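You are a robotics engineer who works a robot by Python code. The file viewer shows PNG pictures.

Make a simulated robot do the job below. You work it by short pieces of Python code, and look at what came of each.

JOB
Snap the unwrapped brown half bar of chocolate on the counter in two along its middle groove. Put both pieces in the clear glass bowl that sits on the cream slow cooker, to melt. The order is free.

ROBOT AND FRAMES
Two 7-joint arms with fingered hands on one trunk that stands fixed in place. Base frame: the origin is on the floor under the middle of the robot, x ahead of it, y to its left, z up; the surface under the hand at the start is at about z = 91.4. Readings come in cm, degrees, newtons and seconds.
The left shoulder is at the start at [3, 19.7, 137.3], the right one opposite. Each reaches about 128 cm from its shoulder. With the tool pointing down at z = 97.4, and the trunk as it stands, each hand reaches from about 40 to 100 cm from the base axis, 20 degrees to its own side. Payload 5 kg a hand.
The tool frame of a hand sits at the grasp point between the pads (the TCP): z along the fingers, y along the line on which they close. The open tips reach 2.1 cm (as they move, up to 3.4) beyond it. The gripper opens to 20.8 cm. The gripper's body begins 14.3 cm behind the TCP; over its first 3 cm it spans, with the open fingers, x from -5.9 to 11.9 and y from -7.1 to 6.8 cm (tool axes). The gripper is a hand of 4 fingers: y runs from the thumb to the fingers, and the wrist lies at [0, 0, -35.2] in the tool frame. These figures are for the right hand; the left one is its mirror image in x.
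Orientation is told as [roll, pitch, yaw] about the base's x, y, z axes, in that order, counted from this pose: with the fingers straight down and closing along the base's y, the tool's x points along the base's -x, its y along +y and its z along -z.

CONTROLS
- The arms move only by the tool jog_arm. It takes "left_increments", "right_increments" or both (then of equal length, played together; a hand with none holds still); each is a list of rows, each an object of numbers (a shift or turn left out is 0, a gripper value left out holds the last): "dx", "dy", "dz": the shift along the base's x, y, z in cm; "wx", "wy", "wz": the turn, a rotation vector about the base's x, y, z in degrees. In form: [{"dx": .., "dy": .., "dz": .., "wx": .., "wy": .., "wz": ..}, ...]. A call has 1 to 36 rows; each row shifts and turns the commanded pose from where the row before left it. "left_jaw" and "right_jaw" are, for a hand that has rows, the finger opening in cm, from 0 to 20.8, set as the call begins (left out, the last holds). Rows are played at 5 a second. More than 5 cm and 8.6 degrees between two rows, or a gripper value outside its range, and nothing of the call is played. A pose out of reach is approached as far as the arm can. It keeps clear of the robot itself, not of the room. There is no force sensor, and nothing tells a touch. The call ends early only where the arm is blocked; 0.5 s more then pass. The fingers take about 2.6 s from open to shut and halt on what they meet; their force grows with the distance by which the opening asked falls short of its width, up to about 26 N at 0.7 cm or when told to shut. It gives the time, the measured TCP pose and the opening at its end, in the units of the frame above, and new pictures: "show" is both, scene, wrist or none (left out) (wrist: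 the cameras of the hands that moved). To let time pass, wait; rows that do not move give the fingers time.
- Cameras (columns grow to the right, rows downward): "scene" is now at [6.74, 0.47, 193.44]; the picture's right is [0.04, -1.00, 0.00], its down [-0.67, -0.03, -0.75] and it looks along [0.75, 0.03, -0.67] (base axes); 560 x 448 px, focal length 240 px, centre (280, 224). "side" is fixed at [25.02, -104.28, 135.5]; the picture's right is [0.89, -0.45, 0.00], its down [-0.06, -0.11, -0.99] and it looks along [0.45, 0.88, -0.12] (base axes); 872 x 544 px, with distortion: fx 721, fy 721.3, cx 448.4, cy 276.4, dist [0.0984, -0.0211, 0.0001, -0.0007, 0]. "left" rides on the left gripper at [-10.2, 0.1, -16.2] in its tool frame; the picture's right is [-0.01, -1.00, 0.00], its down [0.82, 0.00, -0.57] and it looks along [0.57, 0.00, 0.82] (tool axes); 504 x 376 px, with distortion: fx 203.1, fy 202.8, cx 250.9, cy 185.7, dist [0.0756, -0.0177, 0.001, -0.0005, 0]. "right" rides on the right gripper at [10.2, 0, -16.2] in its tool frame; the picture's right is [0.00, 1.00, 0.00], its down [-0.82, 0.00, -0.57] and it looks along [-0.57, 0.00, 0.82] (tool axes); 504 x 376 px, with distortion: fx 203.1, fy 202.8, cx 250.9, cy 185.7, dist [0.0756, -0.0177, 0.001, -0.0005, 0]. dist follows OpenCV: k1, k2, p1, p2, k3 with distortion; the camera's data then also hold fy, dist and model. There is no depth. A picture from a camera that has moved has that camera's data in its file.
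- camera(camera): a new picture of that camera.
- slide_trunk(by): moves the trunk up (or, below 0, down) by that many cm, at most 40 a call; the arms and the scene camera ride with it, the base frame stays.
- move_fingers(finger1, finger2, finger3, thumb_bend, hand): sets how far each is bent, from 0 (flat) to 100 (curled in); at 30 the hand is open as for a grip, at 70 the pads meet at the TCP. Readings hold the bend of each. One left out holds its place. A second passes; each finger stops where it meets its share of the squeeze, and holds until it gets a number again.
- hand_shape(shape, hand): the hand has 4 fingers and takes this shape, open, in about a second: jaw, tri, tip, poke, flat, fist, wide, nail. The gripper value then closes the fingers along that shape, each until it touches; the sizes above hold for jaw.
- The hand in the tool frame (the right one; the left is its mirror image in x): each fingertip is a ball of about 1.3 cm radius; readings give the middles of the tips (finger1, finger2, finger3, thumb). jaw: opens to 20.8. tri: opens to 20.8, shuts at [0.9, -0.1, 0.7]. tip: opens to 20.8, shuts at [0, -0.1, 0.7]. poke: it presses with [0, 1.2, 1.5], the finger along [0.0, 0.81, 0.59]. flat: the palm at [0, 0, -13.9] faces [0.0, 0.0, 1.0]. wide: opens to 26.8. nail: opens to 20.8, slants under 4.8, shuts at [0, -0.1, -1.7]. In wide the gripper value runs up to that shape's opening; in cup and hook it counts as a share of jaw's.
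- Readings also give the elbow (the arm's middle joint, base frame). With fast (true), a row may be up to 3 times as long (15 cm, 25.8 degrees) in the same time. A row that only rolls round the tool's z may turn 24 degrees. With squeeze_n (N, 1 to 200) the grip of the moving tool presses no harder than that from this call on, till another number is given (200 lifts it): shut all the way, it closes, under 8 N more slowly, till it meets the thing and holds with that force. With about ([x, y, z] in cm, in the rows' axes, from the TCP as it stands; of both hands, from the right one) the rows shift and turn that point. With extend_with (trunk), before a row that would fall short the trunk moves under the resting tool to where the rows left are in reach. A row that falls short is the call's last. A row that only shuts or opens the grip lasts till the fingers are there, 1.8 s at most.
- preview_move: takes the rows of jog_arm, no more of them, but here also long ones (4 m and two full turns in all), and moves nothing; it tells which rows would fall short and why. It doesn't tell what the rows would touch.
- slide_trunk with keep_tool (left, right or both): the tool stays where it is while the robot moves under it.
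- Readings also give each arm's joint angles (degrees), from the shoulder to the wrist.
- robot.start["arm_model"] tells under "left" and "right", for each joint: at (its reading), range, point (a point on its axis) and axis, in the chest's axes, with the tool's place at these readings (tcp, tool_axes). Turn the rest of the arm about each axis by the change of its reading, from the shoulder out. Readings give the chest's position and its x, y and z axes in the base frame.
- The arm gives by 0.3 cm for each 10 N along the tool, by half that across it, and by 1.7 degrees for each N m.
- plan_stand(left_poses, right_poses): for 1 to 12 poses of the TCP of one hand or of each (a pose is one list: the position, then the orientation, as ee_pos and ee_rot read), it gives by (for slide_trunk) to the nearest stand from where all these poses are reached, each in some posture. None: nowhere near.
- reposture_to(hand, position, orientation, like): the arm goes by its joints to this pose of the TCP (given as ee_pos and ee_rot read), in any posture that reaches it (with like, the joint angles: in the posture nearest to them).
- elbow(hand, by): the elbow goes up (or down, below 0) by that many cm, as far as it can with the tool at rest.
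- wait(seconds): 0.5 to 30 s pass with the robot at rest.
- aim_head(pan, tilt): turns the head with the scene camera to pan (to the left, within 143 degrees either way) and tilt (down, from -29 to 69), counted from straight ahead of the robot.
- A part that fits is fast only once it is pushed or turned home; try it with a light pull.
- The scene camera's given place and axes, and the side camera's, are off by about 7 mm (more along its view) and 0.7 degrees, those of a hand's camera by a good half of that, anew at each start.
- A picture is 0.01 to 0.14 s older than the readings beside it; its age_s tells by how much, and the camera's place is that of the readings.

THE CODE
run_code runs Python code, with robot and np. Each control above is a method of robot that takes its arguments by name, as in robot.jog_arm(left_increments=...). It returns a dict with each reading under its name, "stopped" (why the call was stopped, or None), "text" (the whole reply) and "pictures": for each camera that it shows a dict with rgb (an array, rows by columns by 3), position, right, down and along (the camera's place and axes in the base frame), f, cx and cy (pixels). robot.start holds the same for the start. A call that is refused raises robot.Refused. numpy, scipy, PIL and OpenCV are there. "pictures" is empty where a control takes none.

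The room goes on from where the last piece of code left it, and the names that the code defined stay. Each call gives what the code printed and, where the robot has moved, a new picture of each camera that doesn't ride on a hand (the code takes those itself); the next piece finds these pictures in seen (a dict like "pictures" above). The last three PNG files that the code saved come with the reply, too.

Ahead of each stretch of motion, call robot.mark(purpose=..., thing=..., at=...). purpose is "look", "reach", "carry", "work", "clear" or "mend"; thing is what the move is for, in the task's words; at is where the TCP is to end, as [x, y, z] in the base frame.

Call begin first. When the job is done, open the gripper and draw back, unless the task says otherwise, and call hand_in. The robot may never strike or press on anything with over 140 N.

Request:
begin()

```text
The code runs in /workdir/runs/start0.
time_s: 0.0
left_ee_pos: [68.16, 31.94, 137.47]
left_ee_rot: [0.0, 0.0, 0.0]
left_grip_width: 20.81
left_shape: jaw
left_bend: [30.0, 30.0, 30.0, 30.0]
left_fingertips: [[-3.68, 11.72, 0.82], [0.01, 11.67, 0.82], [3.77, 11.69, 0.86], [0.02, -12.06, 0.62]]
left_joint angles: [-7.8, 20.4, -9.5, 82.5, -17.2, 77.3, 92.6]
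left_elbow: [23.34, 32.48, 178.49]
right_ee_pos: [67.02, -19.9, 139.61]
right_ee_rot: [0.0, 0.1, 0.0]
right_grip_width: 20.78
right_shape: jaw
right_bend: [30.0, 30.0, 30.0, 30.0]
right_fingertips: [[3.77, 11.59, 0.87], [-0.08, 11.62, 0.94], [-3.72, 11.6, 0.92], [0.03, -11.81, 0.61]]
right_joint angles: [-7.2, 20.8, 5.6, 84.6, -21.9, 79.9, -72.7]
right_elbow: [23.82, -31.53, 178.99]
trunk travel left (down, up): [-22.5, 26.5]
chest position: [0.49, 0.16, 137.12]
chest axes: [[1.0, 0.0002, -0.0038], [-0.0002, 1.0, -0.0004], [0.0038, 0.0004, 1.0]]
head pan, tilt: [2.5, 41.5]
at 0 s; pictures: scene, side
```

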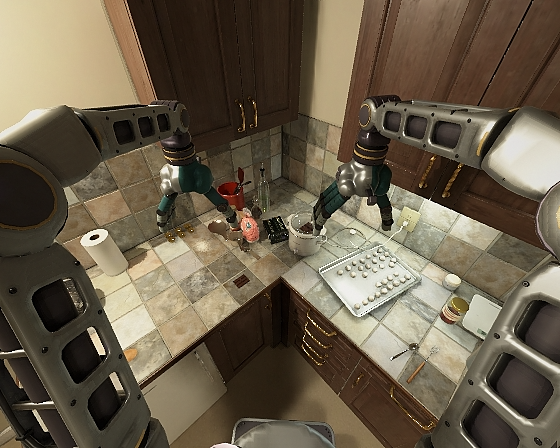

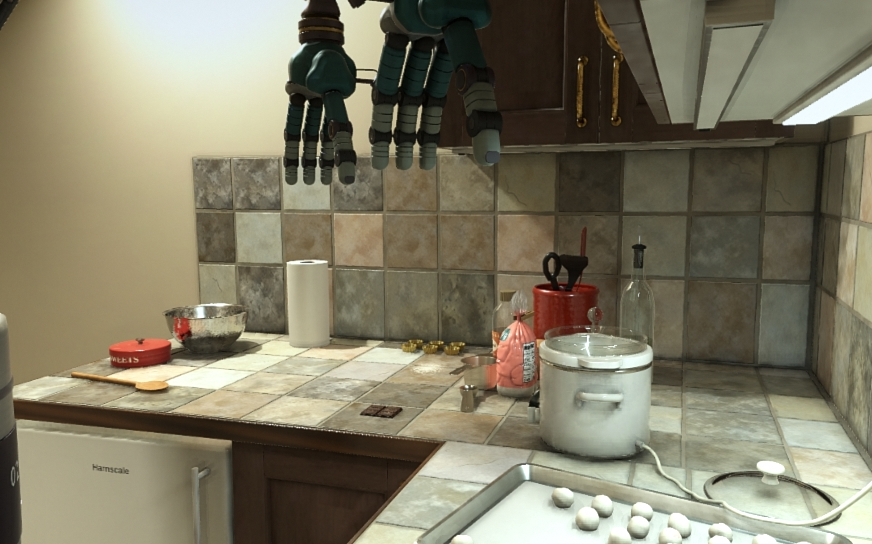

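```python
from PIL import Image
import cv2, json
print({k:(v if k not in('pictures','text') else None) for k,v in robot.start.items()})
P={}
for c in ['scene','side','left','right']:
    r=robot.camera(camera=c)
    P[c]=r['pictures'][c]
    print(c,{k:v for k,v in P[c].items() if k!='rgb'})
def crop(p,x0,y0,x1,y1,s,name):
    im=Image.fromarray(np.asarray(p['rgb']).astype('uint8')).crop((x0,y0,x1,y1))
    im=im.resize((int(im.width*s),int(im.height*s)),Image.BICUBIC); im.save(name)
crop(P['scene'],200,180,380,320,6,'a.png')
crop(P['side'],330,280,700,480,3,'b.png')
im=np.hstack([P['left']['rgb'],P['right']['rgb']]); Image.fromarray(im).resize((1512,564),Image.BICUBIC).save('c.png')
```

```text
{'stopped': None, 'text': None, 'time_s': 0.0, 'left_ee_pos': [68.16, 31.94, 137.47], 'left_ee_rot': [0.0, 0.0, 0.0], 'left_grip_width': 20.81, 'left_shape': 'jaw', 'left_bend': [30.0, 30.0, 30.0, 30.0], 'left_fingertips': [[-3.68, 11.72, 0.82], [0.01, 11.67, 0.82], [3.77, 11.69, 0.86], [0.02, -12.06, 0.62]], 'left_joint angles': [-7.8, 20.4, -9.5, 82.5, -17.2, 77.3, 92.6], 'left_elbow': [23.34, 32.48, 178.49], 'right_ee_pos': [67.02, -19.9, 139.61], 'right_ee_rot': [0.0, 0.1, 0.0], 'right_grip_width': 20.78, 'right_shape': 'jaw', 'right_bend': [30.0, 30.0, 30.0, 30.0], 'right_fingertips': [[3.77, 11.59, 0.87], [-0.08, 11.62, 0.94], [-3.72, 11.6, 0.92], [0.03, -11.81, 0.61]], 'right_joint angles': [-7.2, 20.8, 5.6, 84.6, -21.9, 79.9, -72.7], 'right_elbow': [23.82, -31.53, 178.99], 'trunk travel left (down, up)': [-22.5, 26.5], 'chest position': [0.49, 0.16, 137.12], 'chest axes': [[1.0, 0.0002, -0.0038], [-0.0002, 1.0, -0.0004], [0.0038, 0.0004, 1.0]], 'head pan, tilt': [2.5, 41.5], 'pictures': None, 'arm_model': {'left': {'at': [-7.75, 20.44, -9.54, 82.49, -17.17, 77.29, 92.6],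 'range': [[-129.0, 129.0], [-84.0, 118.0], [-147.0, 147.0], [2.0, 147.0], [-164.0, 164.0], [-115.0, 115.0], [-172.0, 172.0]], 'point': [[2.54, 13.54, -16.53], [2.48, 19.64, 0.19], [7.4, 23.61, 13.07], [22.92, 32.52, 41.7], [37.64, 33.13, 42.71], [66.95, 31.81, 36.31], [67.0, 31.81, 29.31]], 'axis': [[-0.0036, 0.3425, 0.9395], [0.1362, 0.9309, -0.3389], [-0.3426, -0.2767, -0.8978], [-0.0197, 0.9575, -0.2876], [-0.976, 0.044, 0.2133], [0.0452, 0.999, 0.0008], [-0.0069, -0.0005, 1.0]], 'slides': [False, False, False, False, False, False, False], 'tcp': [67.19, 31.82, 1.09], 'tool_axes': [[-1.0, -0.0002, -0.0069], [-0.0002, 1.0, 0.0005], [0.0069, 0.0005, -1.0]]}, 'right': {'at': [-7.24, 20.79, 5.56, 84.56, -21.92, 79.9, -72.66], 'range': [[-129.0, 129.0], [-84.0, 118.0], [-147.0, 147.0], [2.0, 147.0], [-164.0, 164.0], [-115.0, 115.0], [-172.0, 172.0]], 'point': [[2.54, -13.63, -16.54], [2.48, -19.74, 0.17], [7.48, -23.74, 13.02], [23.09, -31.7, 41.88], [37.5, -28.87, 43.44], [65.76, -20.05, 38.36], [65.8, -20.05, 31.36]], 'axis': [[0.0036, 0.3433, -0.9392], [-0.1274, 0.9317, 0.34], [0.3487, -0.2789, 0.8948], [-0.2168, 0.9048, 0.3665], [0.9408, 0.2938, -0.169], [-0.2984, 0.9545, -0.0016], [0.0066, 0.0004, -1.0]], 'slides': [False, False, False, False, False, False, False], 'tcp': [65.99, -20.03, 3.15], 'tool_axes': [[-1.0, -0.0003, -0.0066], [-0.0003, 1.0, 0.0004], [0.0066, 0.0004, -1.0]]}}}
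scene {'position': array([  6.74,   0.47, 193.44]), 'right': array([ 4.39e-02, -9.99e-01,  2.00e-04]), 'down': array([-0.6652, -0.0294, -0.746 ]), 'along': array([ 0.7453,  0.0326, -0.6659]), 'f': 240.0, 'cx': 280.0, 'cy': 224.0, 'age_s': 0.029}
side {'position': array([  25.02, -104.28,  135.5 ]), 'right': array([ 0.8915, -0.4529,  0.    ]), 'down': array([-0.0562, -0.1107, -0.9923]), 'along': array([ 0.4494,  0.8847, -0.1241]), 'f': 721.0, 'cx': 448.4, 'cy': 276.4, 'fy': 721.3, 'dist': array([ 0.0984, -0.0211,  0.0001, -0.0007,  0.    ]), 'model': 'radial', 'age_s': 0.028}
left {'position': array([ 78.51,  31.94, 153.73]), 'right': array([ 6.4e-03, -1.0e+00,  8.0e-04]), 'down': array([-0.8197, -0.0048,  0.5728]), 'along': array([-0.5728, -0.0042, -0.8197]), 'f': 203.1, 'cx': 250.9, 'cy': 185.7, 'fy': 202.8, 'dist': array([ 0.0756, -0.0177,  0.001 , -0.0005,  0.    ]), 'model': 'radial', 'age_s': 0.048}
right {'position': array([ 56.7 , -19.75, 155.85]), 'right': array([ 4.1e-03,  1.0e+00, -2.0e-04]), 'down': array([ 0.8209, -0.0032,  0.571 ]), 'along': array([ 0.571 , -0.0025, -0.8209]), 'f': 203.1, 'cx': 250.9, 'cy': 185.7, 'fy': 202.8, 'dist': array([ 0.0756, -0.0177,  0.001 , -0.0005,  0.    ]), 'model': 'radial', 'age_s': 0.02}
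at 0 s; pictures: a.png, b.png, c.png
```

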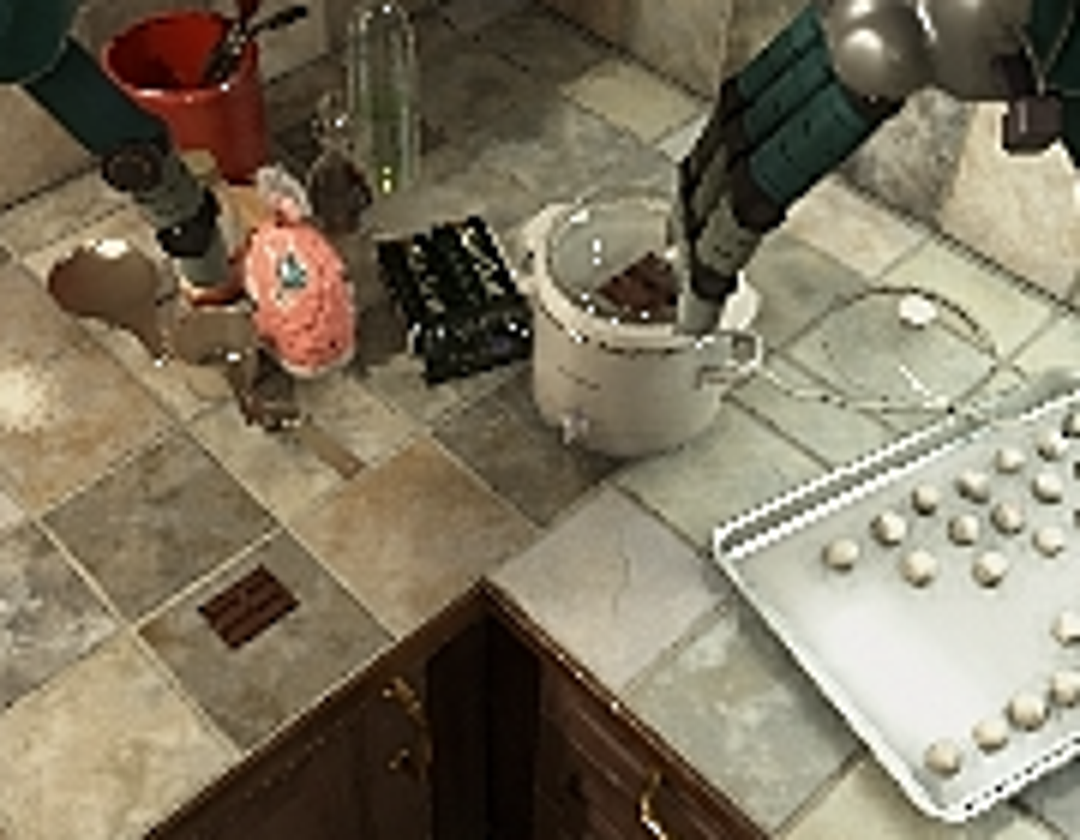

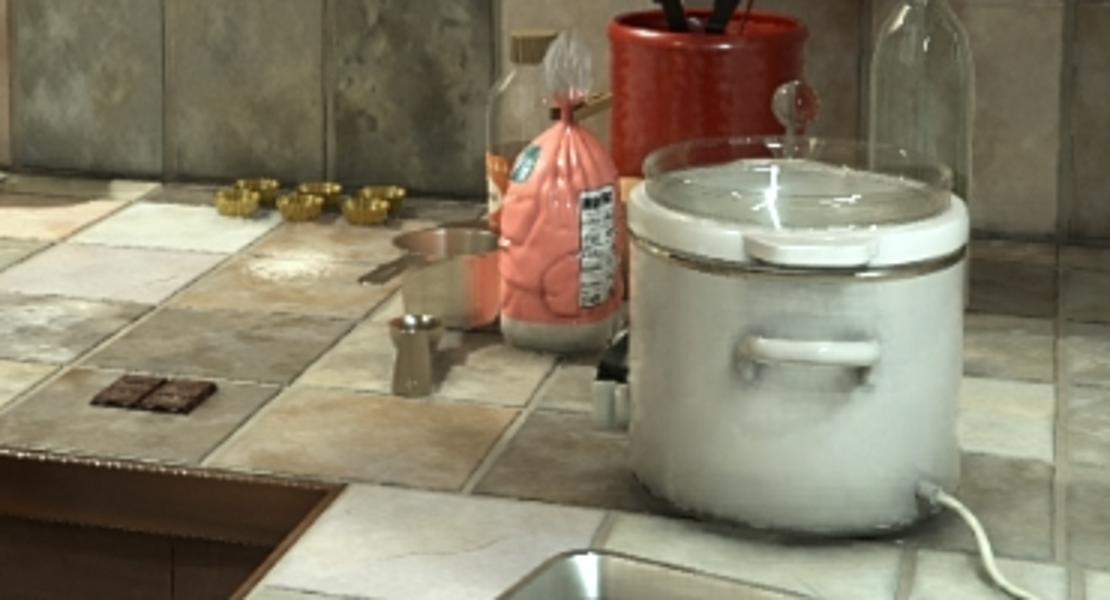

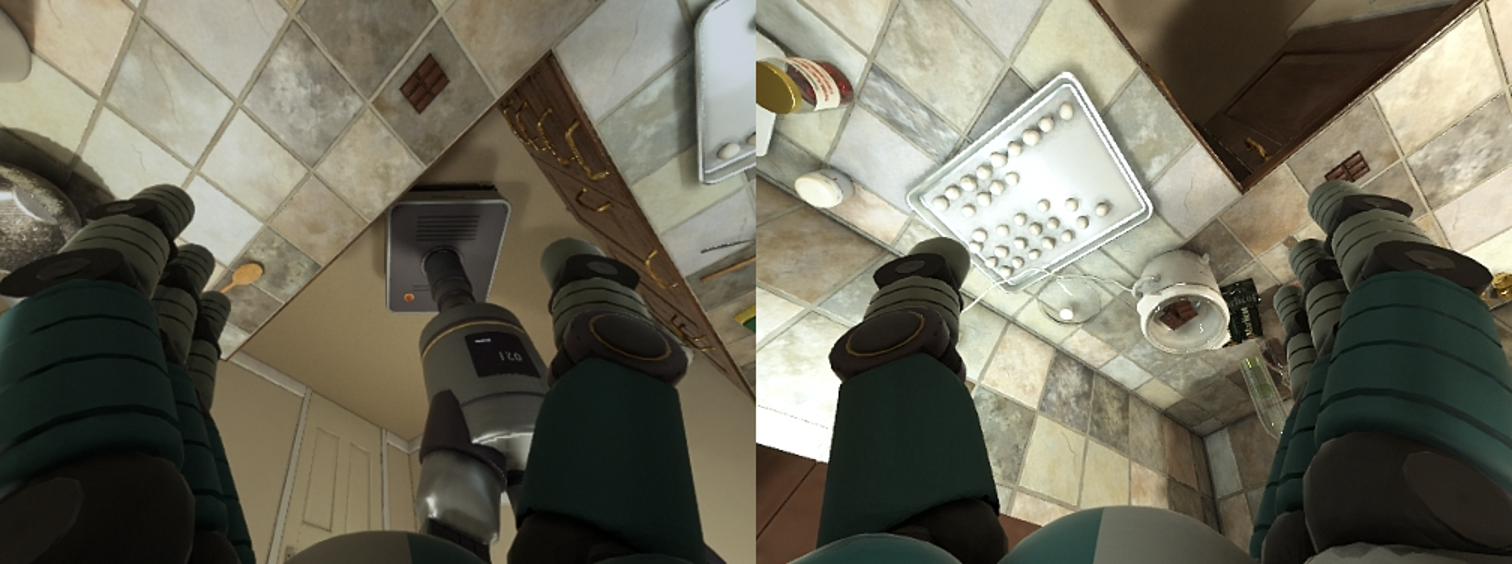

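```python
def cropim(p,x0,y0,x1,y1,s):
    im=Image.fromarray(np.asarray(p['rgb']).astype('uint8')).crop((x0,y0,x1,y1))
    return im.resize((int(im.width*s),int(im.height*s)),Image.BICUBIC)
cropim(P['left'],255,25,315,85,14).save('a.png')
cropim(P['side'],350,390,414,430,16).save('b.png')
a=cropim(P['right'],370,85,420,135,12); b=cropim(P['right'],240,160,340,260,6)
Image.fromarray(np.hstack([a,b])).save('c.png')
```

```text
at 0 s; pictures: a.png, b.png, c.png
```

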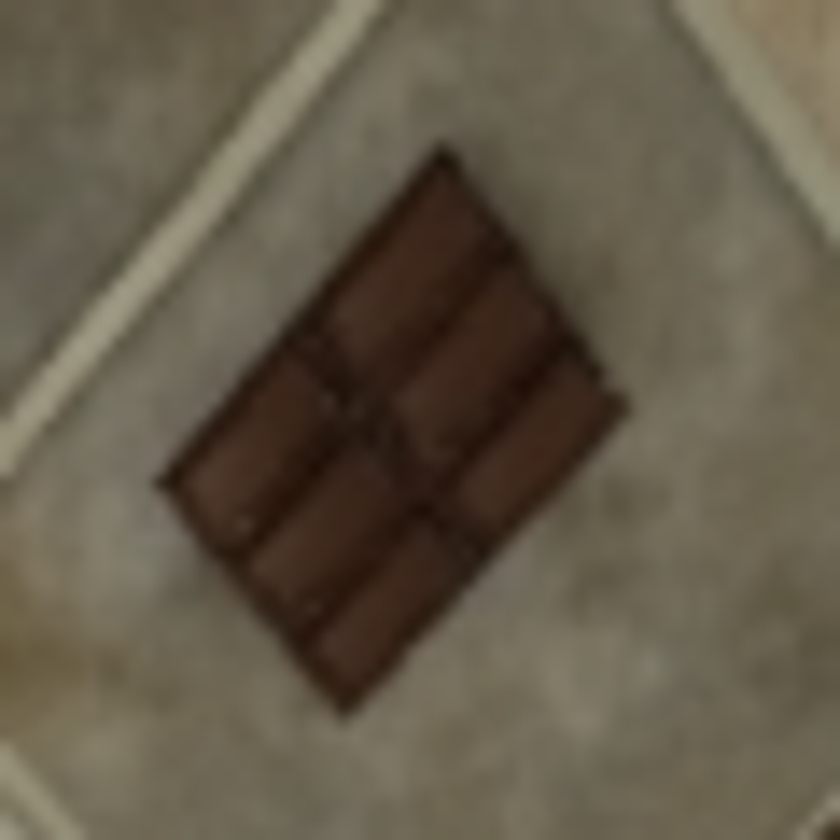

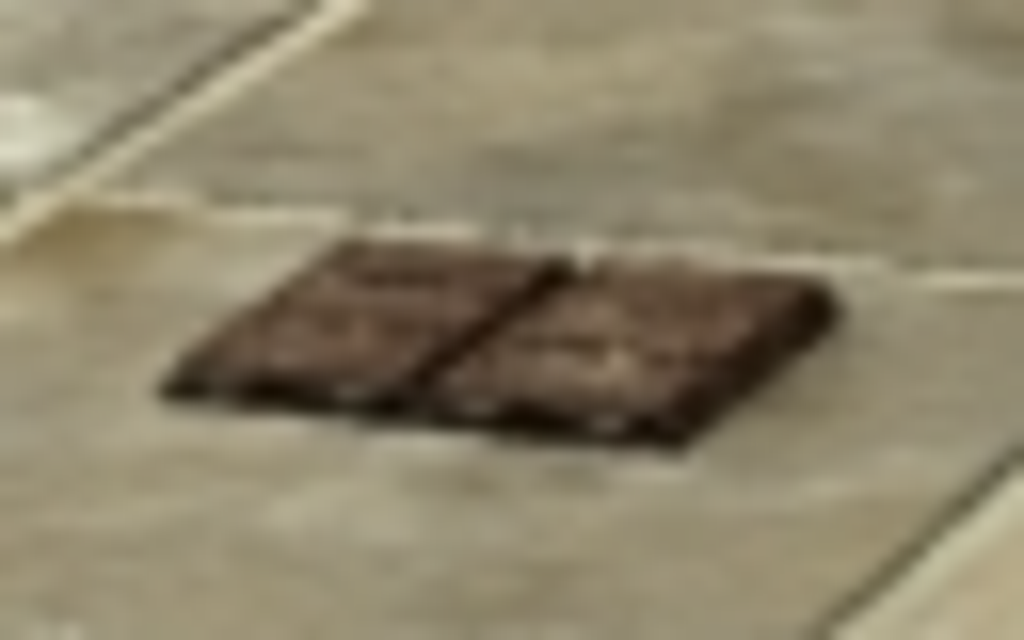

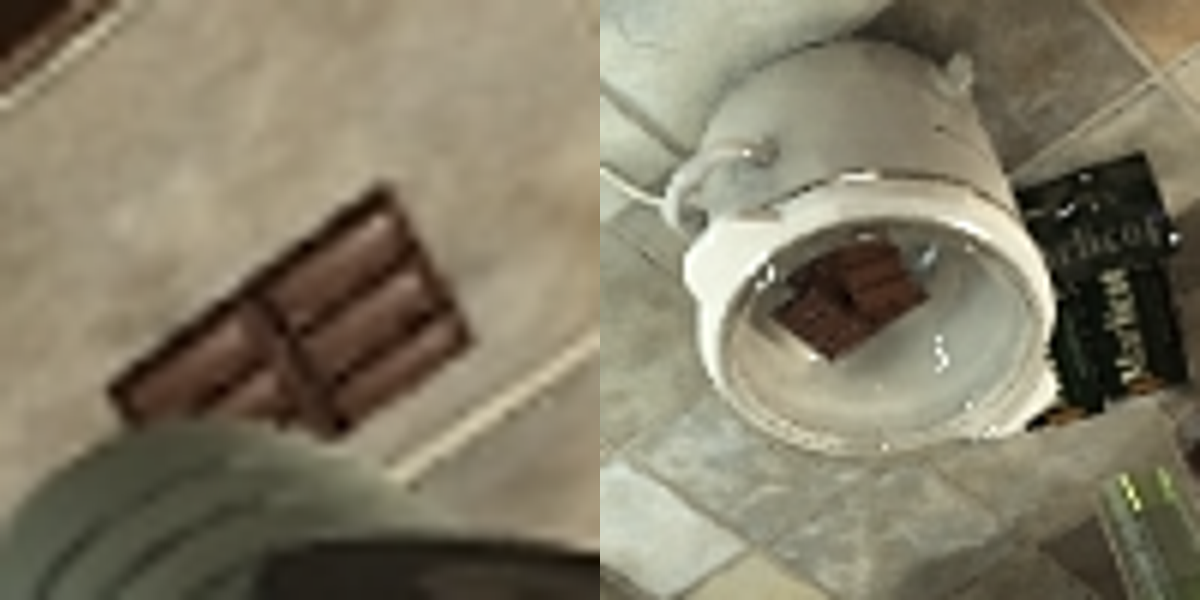

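```python
np.set_printoptions(precision=2,suppress=True,linewidth=150)
def K(p): return np.array([[p['f'],0,p['cx']],[0,p.get('fy',p['f']),p['cy']],[0,0,1.]])
def ray(p,u,v):
    d=np.array(p.get('dist',np.zeros(5)),float)
    n=cv2.undistortPointsIter(np.array([[[u,v]]],float),K(p),d,None,None,(3,100,1e-9))[0,0]
    w=n[0]*np.array(p['right'])+n[1]*np.array(p['down'])+np.array(p['along'])
    return np.array(p['position'],float),w/np.linalg.norm(w)
def onz(p,u,v,z):
    o,w=ray(p,u,v); return o+w*(z-o[2])/w[2]
def proj(p,X):
    X=np.atleast_2d(X)-np.array(p['position'])
    C=np.stack([X@np.array(p['right']),X@np.array(p['down']),X@np.array(p['along'])],1)
    return cv2.projectPoints(C,np.zeros(3),np.zeros(3),K(p),np.array(p.get('dist',np.zeros(5)),float))[0][:,0]
def tri(obs):
    A=np.zeros((3,3));b=np.zeros(3);rs=[]
    for p,u,v in obs:
        o,w=ray(p,u,v);M=np.eye(3)-np.outer(w,w);A+=M;b+=M@o;rs.append((o,M))
    X=np.linalg.solve(A,b);return X,np.array([np.linalg.norm(M@(X-o)) for o,M in rs])
def px(x0,y0,s,pts): return [(x0+a/s-0.5,y0+b/s-0.5) for a,b in pts]
L=px(255,25,14,[(443,138),(634,405),(345,722),(152,483)])
S=px(350,390,16,[(848,305),(688,452),(155,398),(340,255)])
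C=px(200,180,6,[(263,563),(299,602),(235,649),(197,611)])
for nm,pts in [('left',L),('side',S),('scene',C)]:
    Q=np.array([onz(P[nm],u,v,91.5) for u,v in pts]);print(nm,Q[:,:2].tolist(),Q.mean(0),[round(np.linalg.norm(Q[i]-Q[i-1]),2) for i in range(4)])
    d=(Q[0]-Q[3]+Q[1]-Q[2]);print(' long axis',np.degrees(np.arctan2(d[1],d[0])))
for i in range(4): print(tri([(P['left'],*L[i]),(P['side'],*S[i]),(P['scene'],*C[i])]),tri([(P['left'],*L[i]),(P['side'],*S[i])]))
R=px(370,85,12,[(105,390),(385,180),(474,343)])
print('right',[onz(P['right'],u,v,91.5) for u,v in R])
print('edge',[onz(P['left'],u/1.5,v/1.5,91.4) for u,v in [(551,50),(425,170),(228,359),(690,290)]])
print('edge',[onz(P['scene'],*q,91.4) for q in px(200,180,6,[(483,577),(150,832),(770,835)])])
print('edge',[onz(P['side'],*q,91.4) for q in px(330,280,3,[(347,483),(0,450),(243,598)])])
print('corner',tri([(P['left'],551/1.5,50/1.5),(P['scene'],*px(200,180,6,[(483,577)])[0]),(P['side'],*px(330,280,3,[(347,483)])[0]),(P['right'],(1243-756)/1.5,193/1.5)]))
print('bowl',tri([(P['side'],*px(330,280,3,[(797,172)])[0]),(P['right'],*px(240,160,6,[(880-600,340)])[0]),(P['scene'],*px(200,180,6,[(635,255)])[0])]))
```

```text
left [[79.51846180579234, 23.424640674319697], [75.7977384998738, 19.563845344793236], [70.90885375116484, 24.287060416050803], [74.66229270315964, 28.164836372359506]] [75.22 23.86 91.5 ] [np.float64(6.79), np.float64(5.36), np.float64(6.8), np.float64(5.4)]
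 long axis -44.15996390216376
side [[80.17641436666658, 24.47844648510113], [76.21581702695447, 20.098150295844036], [71.28023743899016, 24.991077708045196], [75.3074625557118, 29.332168647882014]] [75.74 24.72 91.5 ] [np.float64(6.87), np.float64(5.91), np.float64(6.95), np.float64(5.92)]
 long axis -44.83037472071267
scene [[81.62737426383083, 22.7650524549144], [77.77101086096555, 19.09911152715638], [72.97575588608117, 23.700190237681337], [76.49991712579012, 27.519023407151753]] [77.22 23.27 91.5 ] [np.float64(6.99), np.float64(5.32), np.float64(6.65), np.float64(5.2)]
 long axis -43.31332769946914
(array([79.91, 23.02, 92.35]), array([0.66, 0.51, 1.03])) (array([79.61, 23.43, 91.86]), array([0.11, 0.11]))
(array([76.23, 19.29, 92.18]), array([0.57, 0.52, 0.96])) (array([75.89, 19.57, 91.7 ]), array([0.1, 0.1]))
(array([71.37, 23.92, 92.27]), array([0.59, 0.62, 1.05])) (array([70.98, 24.3 , 91.74]), array([0.05, 0.05]))
(array([75.05, 27.73, 92.33]), array([0.59, 0.46, 0.9 ])) (array([74.77, 28.16, 91.9 ]), array([0.09, 0.09]))
right [array([76.05, 18.97, 91.5 ]), array([71.25, 23.67, 91.5 ]), array([75.12, 27.43, 91.5 ])]
edge [array([79.48,  4.17, 91.4 ]), array([61.31, 22.14, 91.4 ]), array([ 5.44, 75.63, 91.4 ]), array([ 32.09, -44.55,  91.4 ])]
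edge [array([81.08,  3.71, 91.4 ]), array([57.21, 27.3 , 91.4 ]), array([ 58.99, -18.46,  91.4 ])]
edge [array([79.74,  4.69, 91.4 ]), array([63.62, 19.53, 91.4 ]), array([67.68, -7.64, 91.4 ])]
corner (array([79.63,  3.89, 91.84]), array([0.46, 0.93, 0.3 , 0.47]))
bowl (array([100.95,  -8.89, 110.24]), array([0.18, 0.88, 0.75]))
at 0 s; pictures: none, as the robot has not moved
```

```python
cropim(P['side'],270,0,520,200,4.4).save('a.png')
cropim(P['left'],0,100,504,376,2.4).save('b.png')
cropim(P['scene'],100,60,460,420,3).save('c.png')
print(robot.start['text'][:200])
print([m for m in dir(robot) if not m.startswith('_')])
```

```text
time_s: 0.0
left_ee_pos: [68.16, 31.94, 137.47]
left_ee_rot: [0.0, 0.0, 0.0]
left_grip_width: 20.81
left_shape: jaw
left_bend: [30.0, 30.0, 30.0, 30.0]
left_fingertips: [[-3.68, 11.72, 0.82], [0.01, 1
['Refused', 'start']
at 0 s; pictures: a.png, b.png, c.png
```

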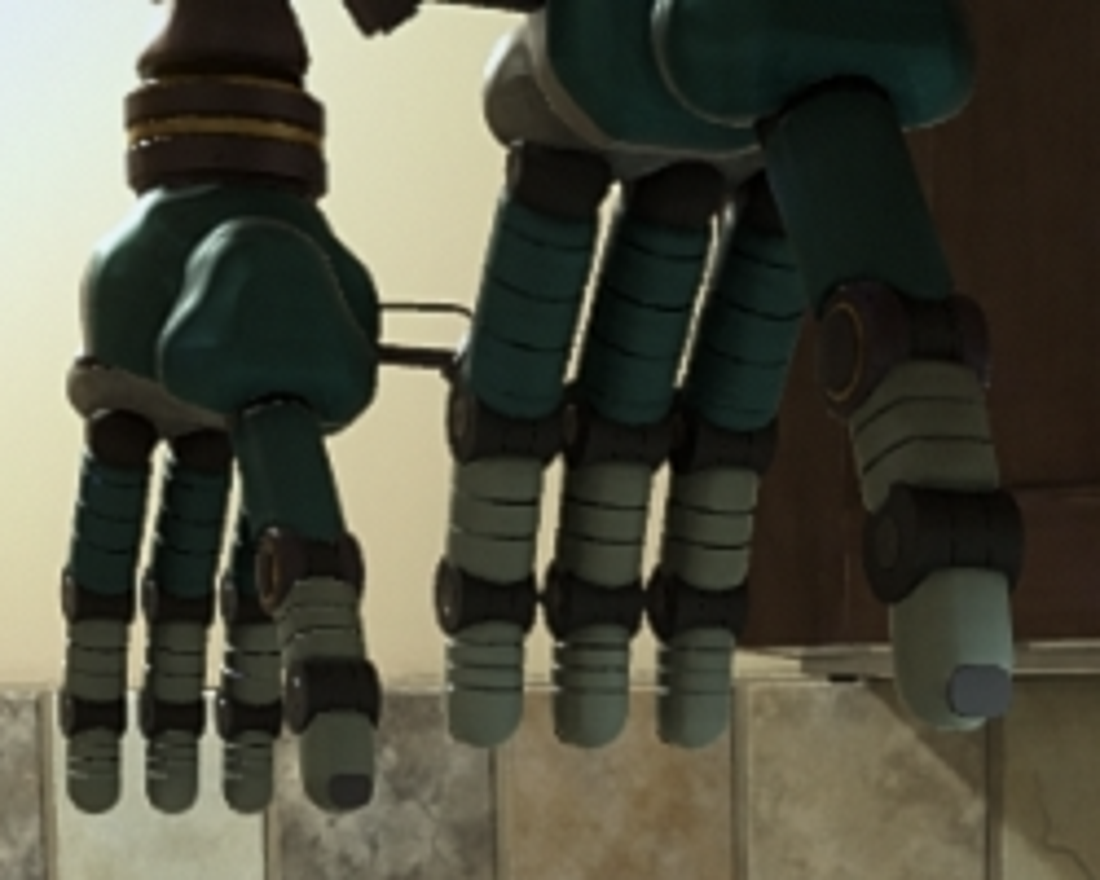

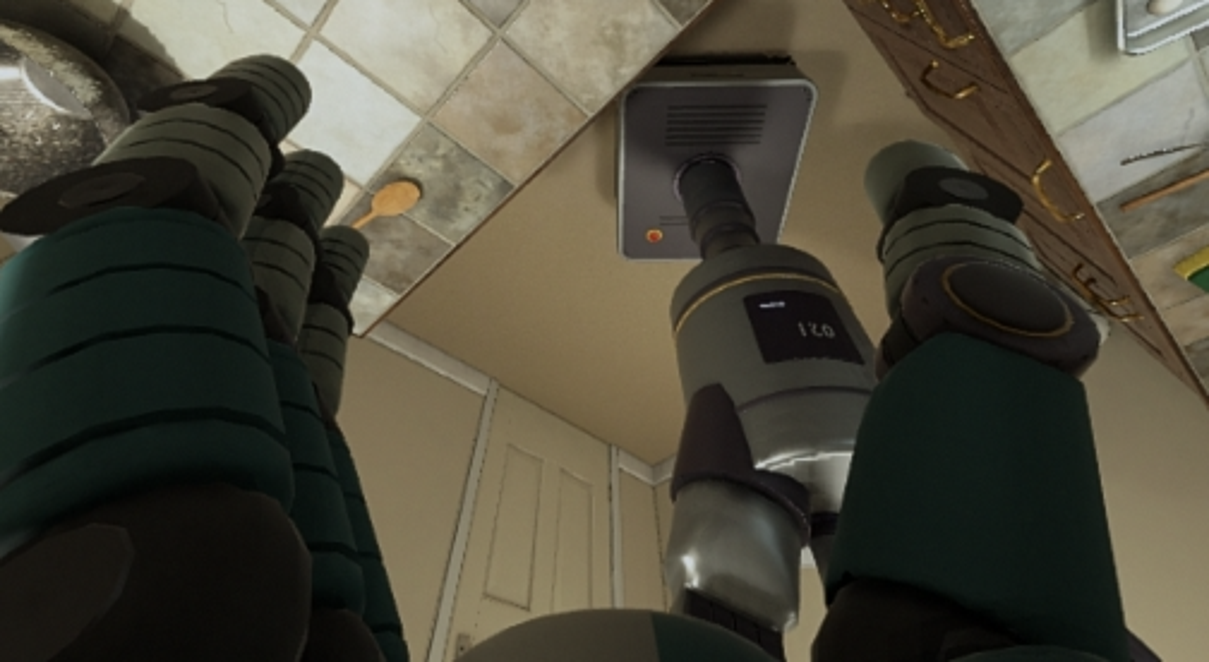

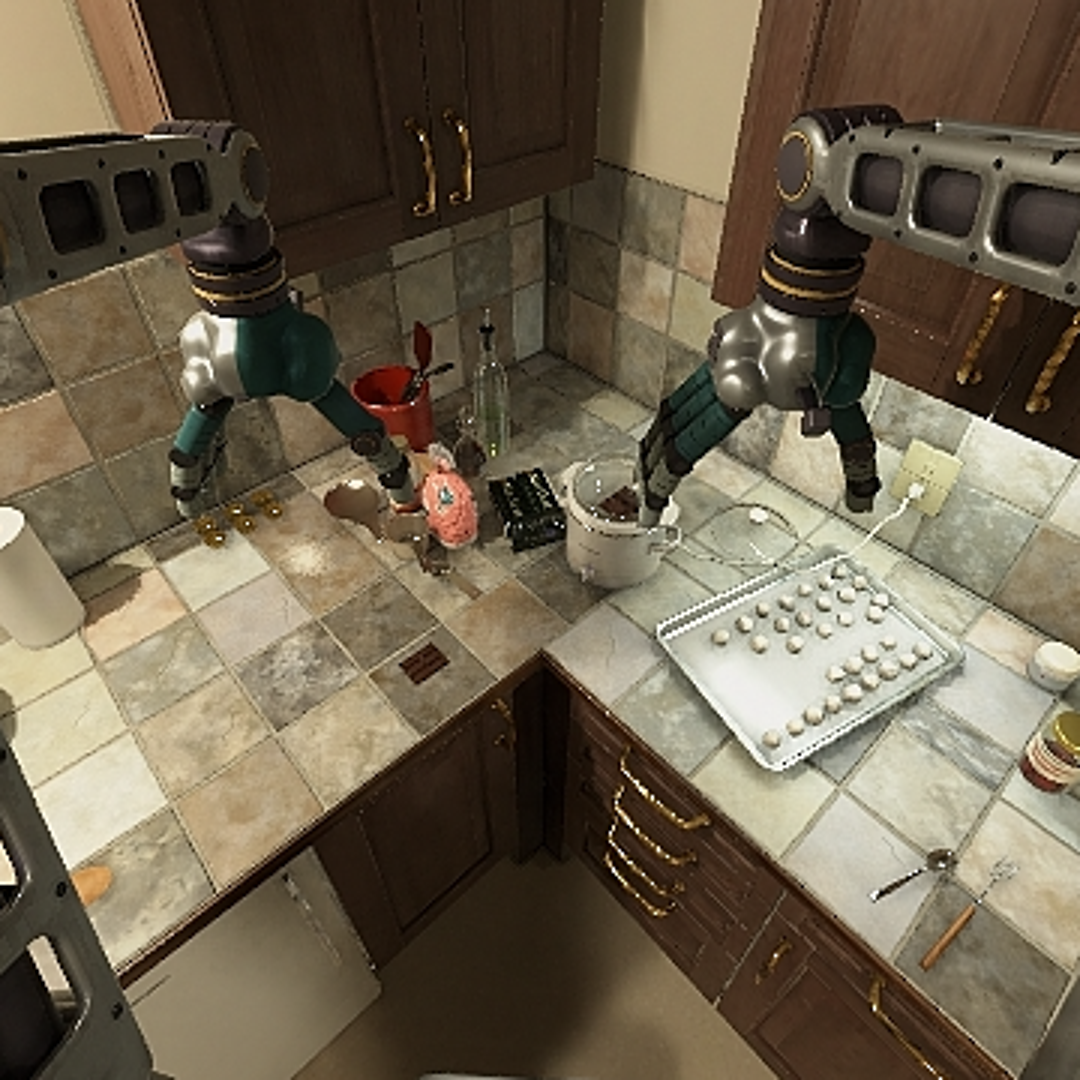

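```python
c0=np.array([79.6,4.1,0]); ang=np.radians(-44.4)
lb=np.array([np.cos(ang),np.sin(ang),0]); wa=np.array([-np.sin(ang),np.cos(ang),0]); ez=np.array([0,0,1.])
def ab(X): return np.array([(X-c0)@wa,(X-c0)@lb,X[2]])
def sc(a,b): return px(200,180,6,[(a,b)])[0]
def sd(a,b): return px(330,280,3,[(a,b)])[0]
def s3(a,b): return px(100,60,3,[(a,b)])[0]
for nm,s,c in [('jigger top',sd(416,322),sc(262,378)),('bag top',sd(567,35),sc(275,178)),('cup rim',sd(450,240),sc(105,280)),('cab handle L',(582,122),s3(422,212)),('cab handle R',(616,120),s3(460,200))]:
    X,e=tri([(P['side'],*s),(P['scene'],*c)]);print(nm,X,ab(X),e)
print('bar',ab(np.array([75.3,23.7,91.4])))
for z in (135,137.2):
  print(z,'left cab bottom',[ab(onz(P['scene'],*s3(*q),z)) for q in [(593,178),(300,277)]],'right cab bottom',[ab(onz(P['scene'],*s3(*q),z)) for q in [(712,298),(750,305),(1078,452)]])
print('side: right cab corner',tri([(P['side'],665,124),(P['scene'],*s3(745,307))]))
# rim of the bowl
Rr=px(240,160,6,[(720-600,340),(760-600,275),(850-600,228),(940-600,228),(1020-600,275),(1043-600,330),(1000-600,400),(890-600,452),(790-600,440)])
Ss=[sd(643,165),sd(953,180),sd(800,138),sd(800,207)]
for z in (109,110,111,112):
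    Q=np.array([onz(P['right'],u,v,z) for u,v in Rr])[:,:2]
    A=np.c_[2*Q,np.ones(len(Q))];s=np.linalg.lstsq(A,(Q**2).sum(1),rcond=None)[0];print(z,s[:2],np.sqrt(s[2]+s[0]**2+s[1]**2),[onz(P['side'],*q,z)[:2] for q in Ss])
cropim(P['side'],520,300,680,400,7).save('a.png')
cropim(P['right'],245,180,325,245,13).save('b.png')
cropim(P['scene'],280,200,335,260,15).save('c.png')
```

```text
jigger top [97.42 25.53 94.93] [27.78 -2.26 94.93] [2.15 2.15]
bag top [106.74  23.49 113.67] [ 32.84   5.82 113.67] [0.26 0.26]
cup rim [109.92  43.2   95.48] [49.15 -5.7  95.48] [1.95 1.95]
cab handle L [123.36  25.15 149.39] [ 45.66  16.54 149.39] [0.32 0.32]
cab handle R [128.04  19.58 149.62] [ 44.95  23.78 149.62] [0.44 0.44]
bar [ 11.   -16.79  91.4 ]
135 left cab bottom [array([ 68.66,  81.7 , 135.  ]), array([ 68.18,   3.6 , 135.  ])] right cab bottom [array([ 11.4 ,  52.16, 135.  ]), array([  5.34,  54.84, 135.  ]), array([-47.58,  51.84, 135.  ])]
137.2 left cab bottom [array([ 64.06,  76.76, 137.2 ]), array([ 63.6,   1.6, 137.2])] right cab bottom [array([  8.96,  48.34, 137.2 ]), array([  3.12,  50.91, 137.2 ]), array([-47.81,  48.03, 137.2 ])]
side: right cab corner (array([101.02, -23.85, 144.79]), array([0.72, 0.72]))
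109 [101.39  -8.97] 8.16830571022377 [array([98.16,  1.79]), array([111.8,  -9.6]), array([111.93,   4.4 ]), array([ 99.43, -11.36])]
110 [100.43  -9.2 ] 7.993955534978685 [array([95.4 , -2.21]), array([108.53, -13.17]), array([108.65,   0.29]), array([ 96.63, -14.87])]
111 [99.48 -9.43] 7.819605359734099 [array([92.64, -6.21]), array([105.25, -16.75]), array([105.37,  -3.81]), array([ 93.82, -18.37])]
112 [98.52 -9.66] 7.64525518448905 [array([ 89.88, -10.21]), array([101.98, -20.32]), array([102.09,  -7.91]), array([ 91.01, -21.88])]
at 0 s; pictures: a.png, b.png, c.png
```

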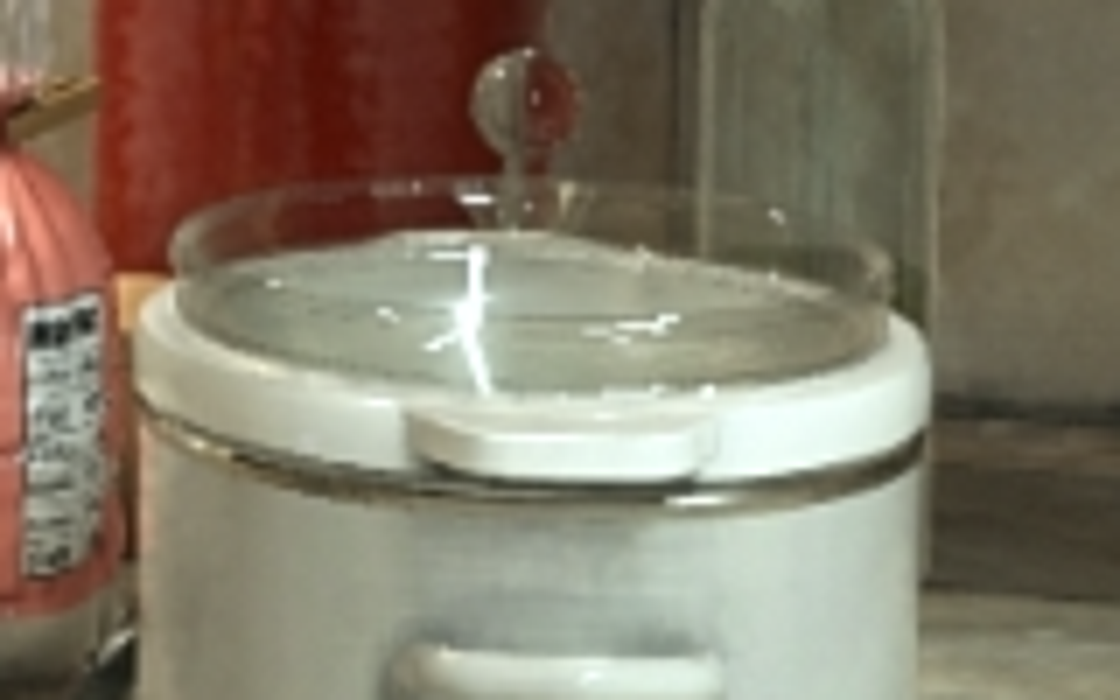

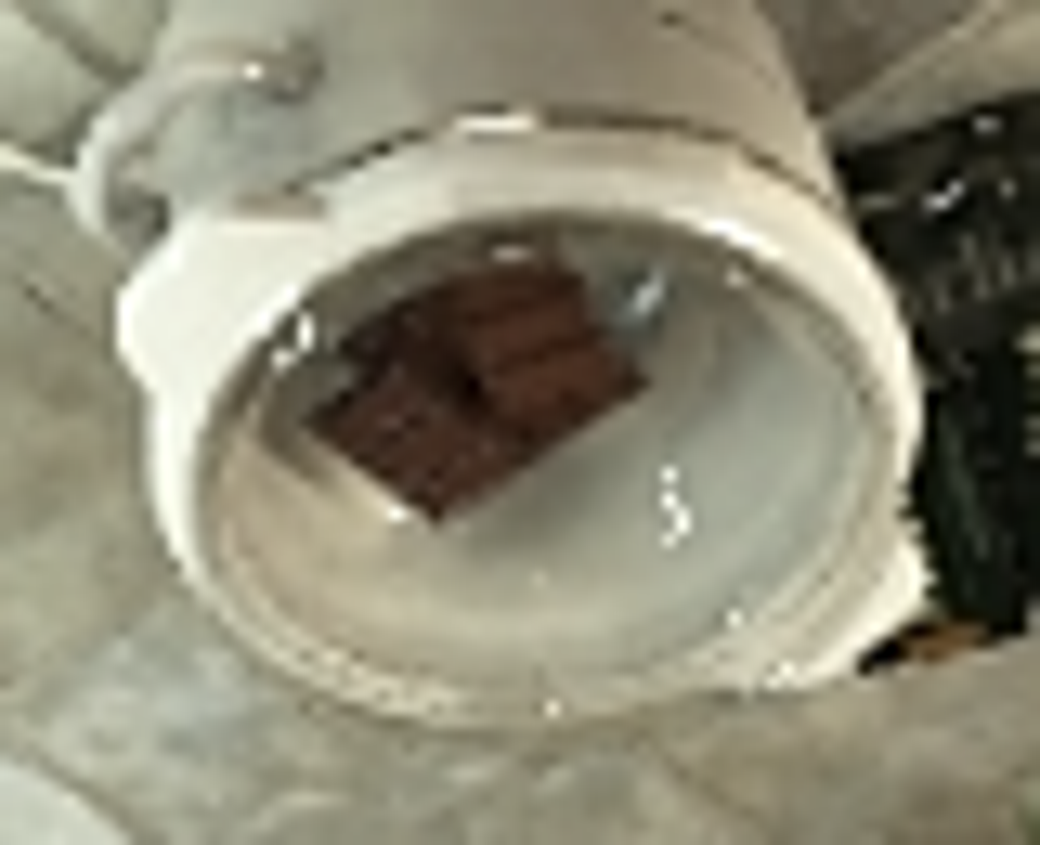

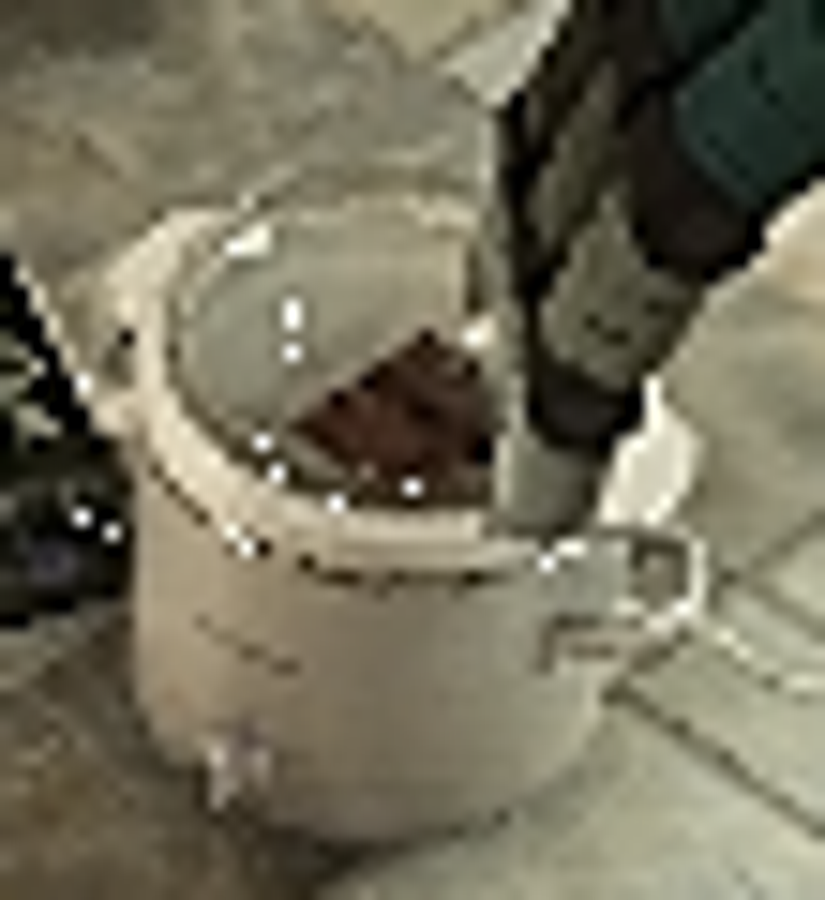

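```python
from scipy.spatial.transform import Rotation as Ro, Slerp
R0=np.diag([-1.,1,-1])
def Rof(rpy): return Ro.from_euler('xyz',rpy,degrees=True).as_matrix()@R0
def rpy(R): return Ro.from_matrix(R@R0.T).as_euler('xyz',degrees=True)
def rot(ax,d): return Ro.from_rotvec(np.radians(d)*np.array(ax)/np.linalg.norm(ax)).as_matrix()
st=robot.start
def meas(h,r=None):
    r=r or st; return np.array(r[h+'_ee_pos'],float),Rof(r[h+'_ee_rot'])
cmd={h:meas(h) for h in('left','right')}
def rows_from(start,poses):
    p,R=start;out=[]
    for q,S in poses:
        d=q-p;w=Ro.from_matrix(S@R.T).as_rotvec(degrees=True)
        out.append(dict(zip(['dx','dy','dz','wx','wy','wz'],[float(x) for x in list(d)+list(w)])));p,R=q,S
    return out
def ease(n,k=0.3):
    t=(np.arange(n)+0.5)/n; v=np.minimum(1,np.minimum(t,1-t)/k*0.8+0.2); s=np.cumsum(v); return s/s[-1]
def path(start,end,n,via=(),k=0.3):
    cp=np.array([start[0],*via,end[0]]); sl=Slerp([0,1],Ro.from_matrix([start[1],end[1]]))
    def bez(t):
        c=cp.copy()
        while len(c)>1: c=c[:-1]*(1-t)+c[1:]*t
        return c[0]
    ts=np.linspace(0,1,200);B=np.array([bez(t) for t in ts]);sa=np.r_[0,np.cumsum(np.linalg.norm(np.diff(B,axis=0),axis=1))]
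    out=[]
    for s in ease(n,k):
        s=min(s,1.0);t=np.interp(s*sa[-1],sa,ts) if sa[-1]>1e-6 else s
        out.append((bez(t),sl(s).as_matrix()))
    return out
bar=np.array([75.3,23.7,91.4]); Z0=91.4
RA=rot(ez,-44.4)@R0
RA40=rot(wa,40)@RA
RB=rot(wa,-50)@rot(ez,45.6)@R0
print(rpy(RA40),rpy(RB),RB)
pA=bar+1.0*lb+ez*2
pB=bar-6*lb+ez*8
r=robot.preview_move(right_increments=rows_from(cmd['right'],[(pA+ez*8,RA),(pA,RA),(pA+ez*4-4*lb,RA40)]));print(r['text'])
r=robot.preview_move(left_increments=rows_from(cmd['left'],[(pB-10*RB[:,2],RB),(pB,RB)]));print(r['text'])
print(r.keys())
print('jigger base',ab(onz(P['side'],*sd(412,392),Z0)),ab(onz(P['scene'],*sc(275,415),Z0)))
```

```text
[ -0.   40.  -44.4] [-50.    0.   45.6] [[-0.7  -0.46  0.55]
 [-0.71  0.45 -0.54]
 [ 0.   -0.77 -0.64]]
right hand would fall short: row 1, 2 (row 1: the arm would meet the other arm; short by 3.5 cm and 3.0 degrees; another posture of the arm reaches the last pose; with extend_with the robot looks for a place from which the rows are in reach)
right fingertips at the last pose, as now bent (base frame): [[78.7, 36.4, 99.2], [80.7, 34.4, 96.8], [82.8, 32.4, 94.5], [64.4, 17.5, 97.1]]
every row is in reach
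left fingertips at the last pose, as now bent (base frame): [[68.6, 35.3, 90.1], [66.0, 32.7, 90.1], [63.4, 30.0, 90.1], [76.8, 22.1, 108.4]]
dict_keys(['stopped', 'text', 'every row is in reach', 'left fingertips at the last pose, as now bent (base frame)', 'pictures'])
jigger base [18.08 -1.41 91.4 ] [27.97 -0.4  91.4 ]
at 0 s; pictures: scene, side
```

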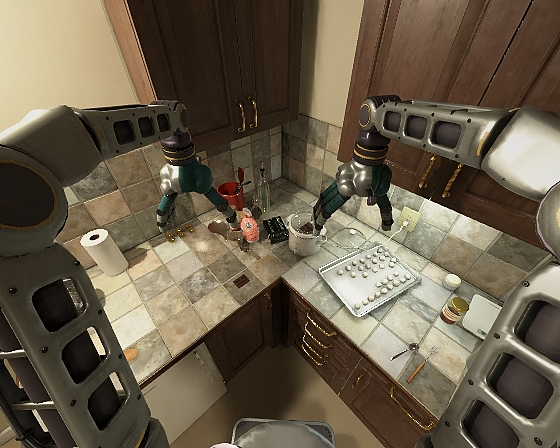

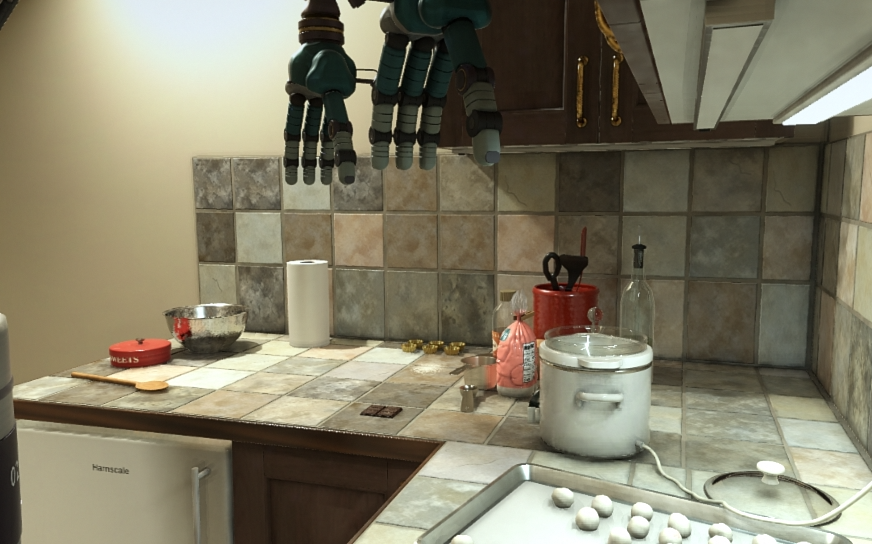

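```python
hovA=(bar+1.0*lb+ez*7.0,RA)
preB=(bar-17*lb+ez*16,RB)
n=17
pa=path(cmd['right'],hovA,n,via=[hovA[0]+ez*18])
pb=path(cmd['left'],preB,n,via=[cmd['left'][0]-lb*8-ez*8])
def handpts(p,R,sx,op=10):
    pts=[((0,0,-35),6.5),((0,0,-28),5.5),((0,0,-18),8),((sx*10.2,0,-16.2),2.5),((0,op/2+1.3,0.8),1.5),((0,-op/2-1.5,0.6),1.5),((0,op/4+6,-7),4),((0,-op/4-6,-7),2)]
    return [(p+R@np.array(q,float),r) for q,r in pts]
def gap(A,B): return min(np.linalg.norm(a-b)-r-s for a,r in A for b,s in B)
print([round(gap(handpts(*a,1,20),handpts(*b,-1,20)),1) for a,b in zip(pa,pb)])
ra=rows_from(cmd['right'],pa);rb=rows_from(cmd['left'],pb)
print(max(np.linalg.norm([r['dx'],r['dy'],r['dz']]) for r in ra+rb),max(np.linalg.norm([r['wx'],r['wy'],r['wz']]) for r in ra+rb))
print(robot.preview_move(right_increments=ra,left_increments=rb)['text'])
```

```text
[np.float64(23.2), np.float64(22.1), np.float64(20.6), np.float64(18.7), np.float64(16.2), np.float64(13.5), np.float64(11.0), np.float64(9.0), np.float64(7.5), np.float64(6.8), np.float64(7.0), np.float64(3.9), np.float64(1.0), np.float64(-1.3), np.float64(-3.1), np.float64(-3.6), np.float64(-2.8)]
4.830381469277995 5.159268712282838
every row is in reach
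left fingertips at the last pose, as now bent (base frame): [[60.7, 43.0, 98.1], [58.1, 40.4, 98.1], [55.5, 37.7, 98.1], [68.9, 29.8, 116.4]]
right fingertips at the last pose, as now bent (base frame): [[81.4, 33.8, 97.6], [84.0, 31.2, 97.6], [86.6, 28.6, 97.6], [67.6, 14.4, 97.9]]
at 0 s; pictures: scene, side
```

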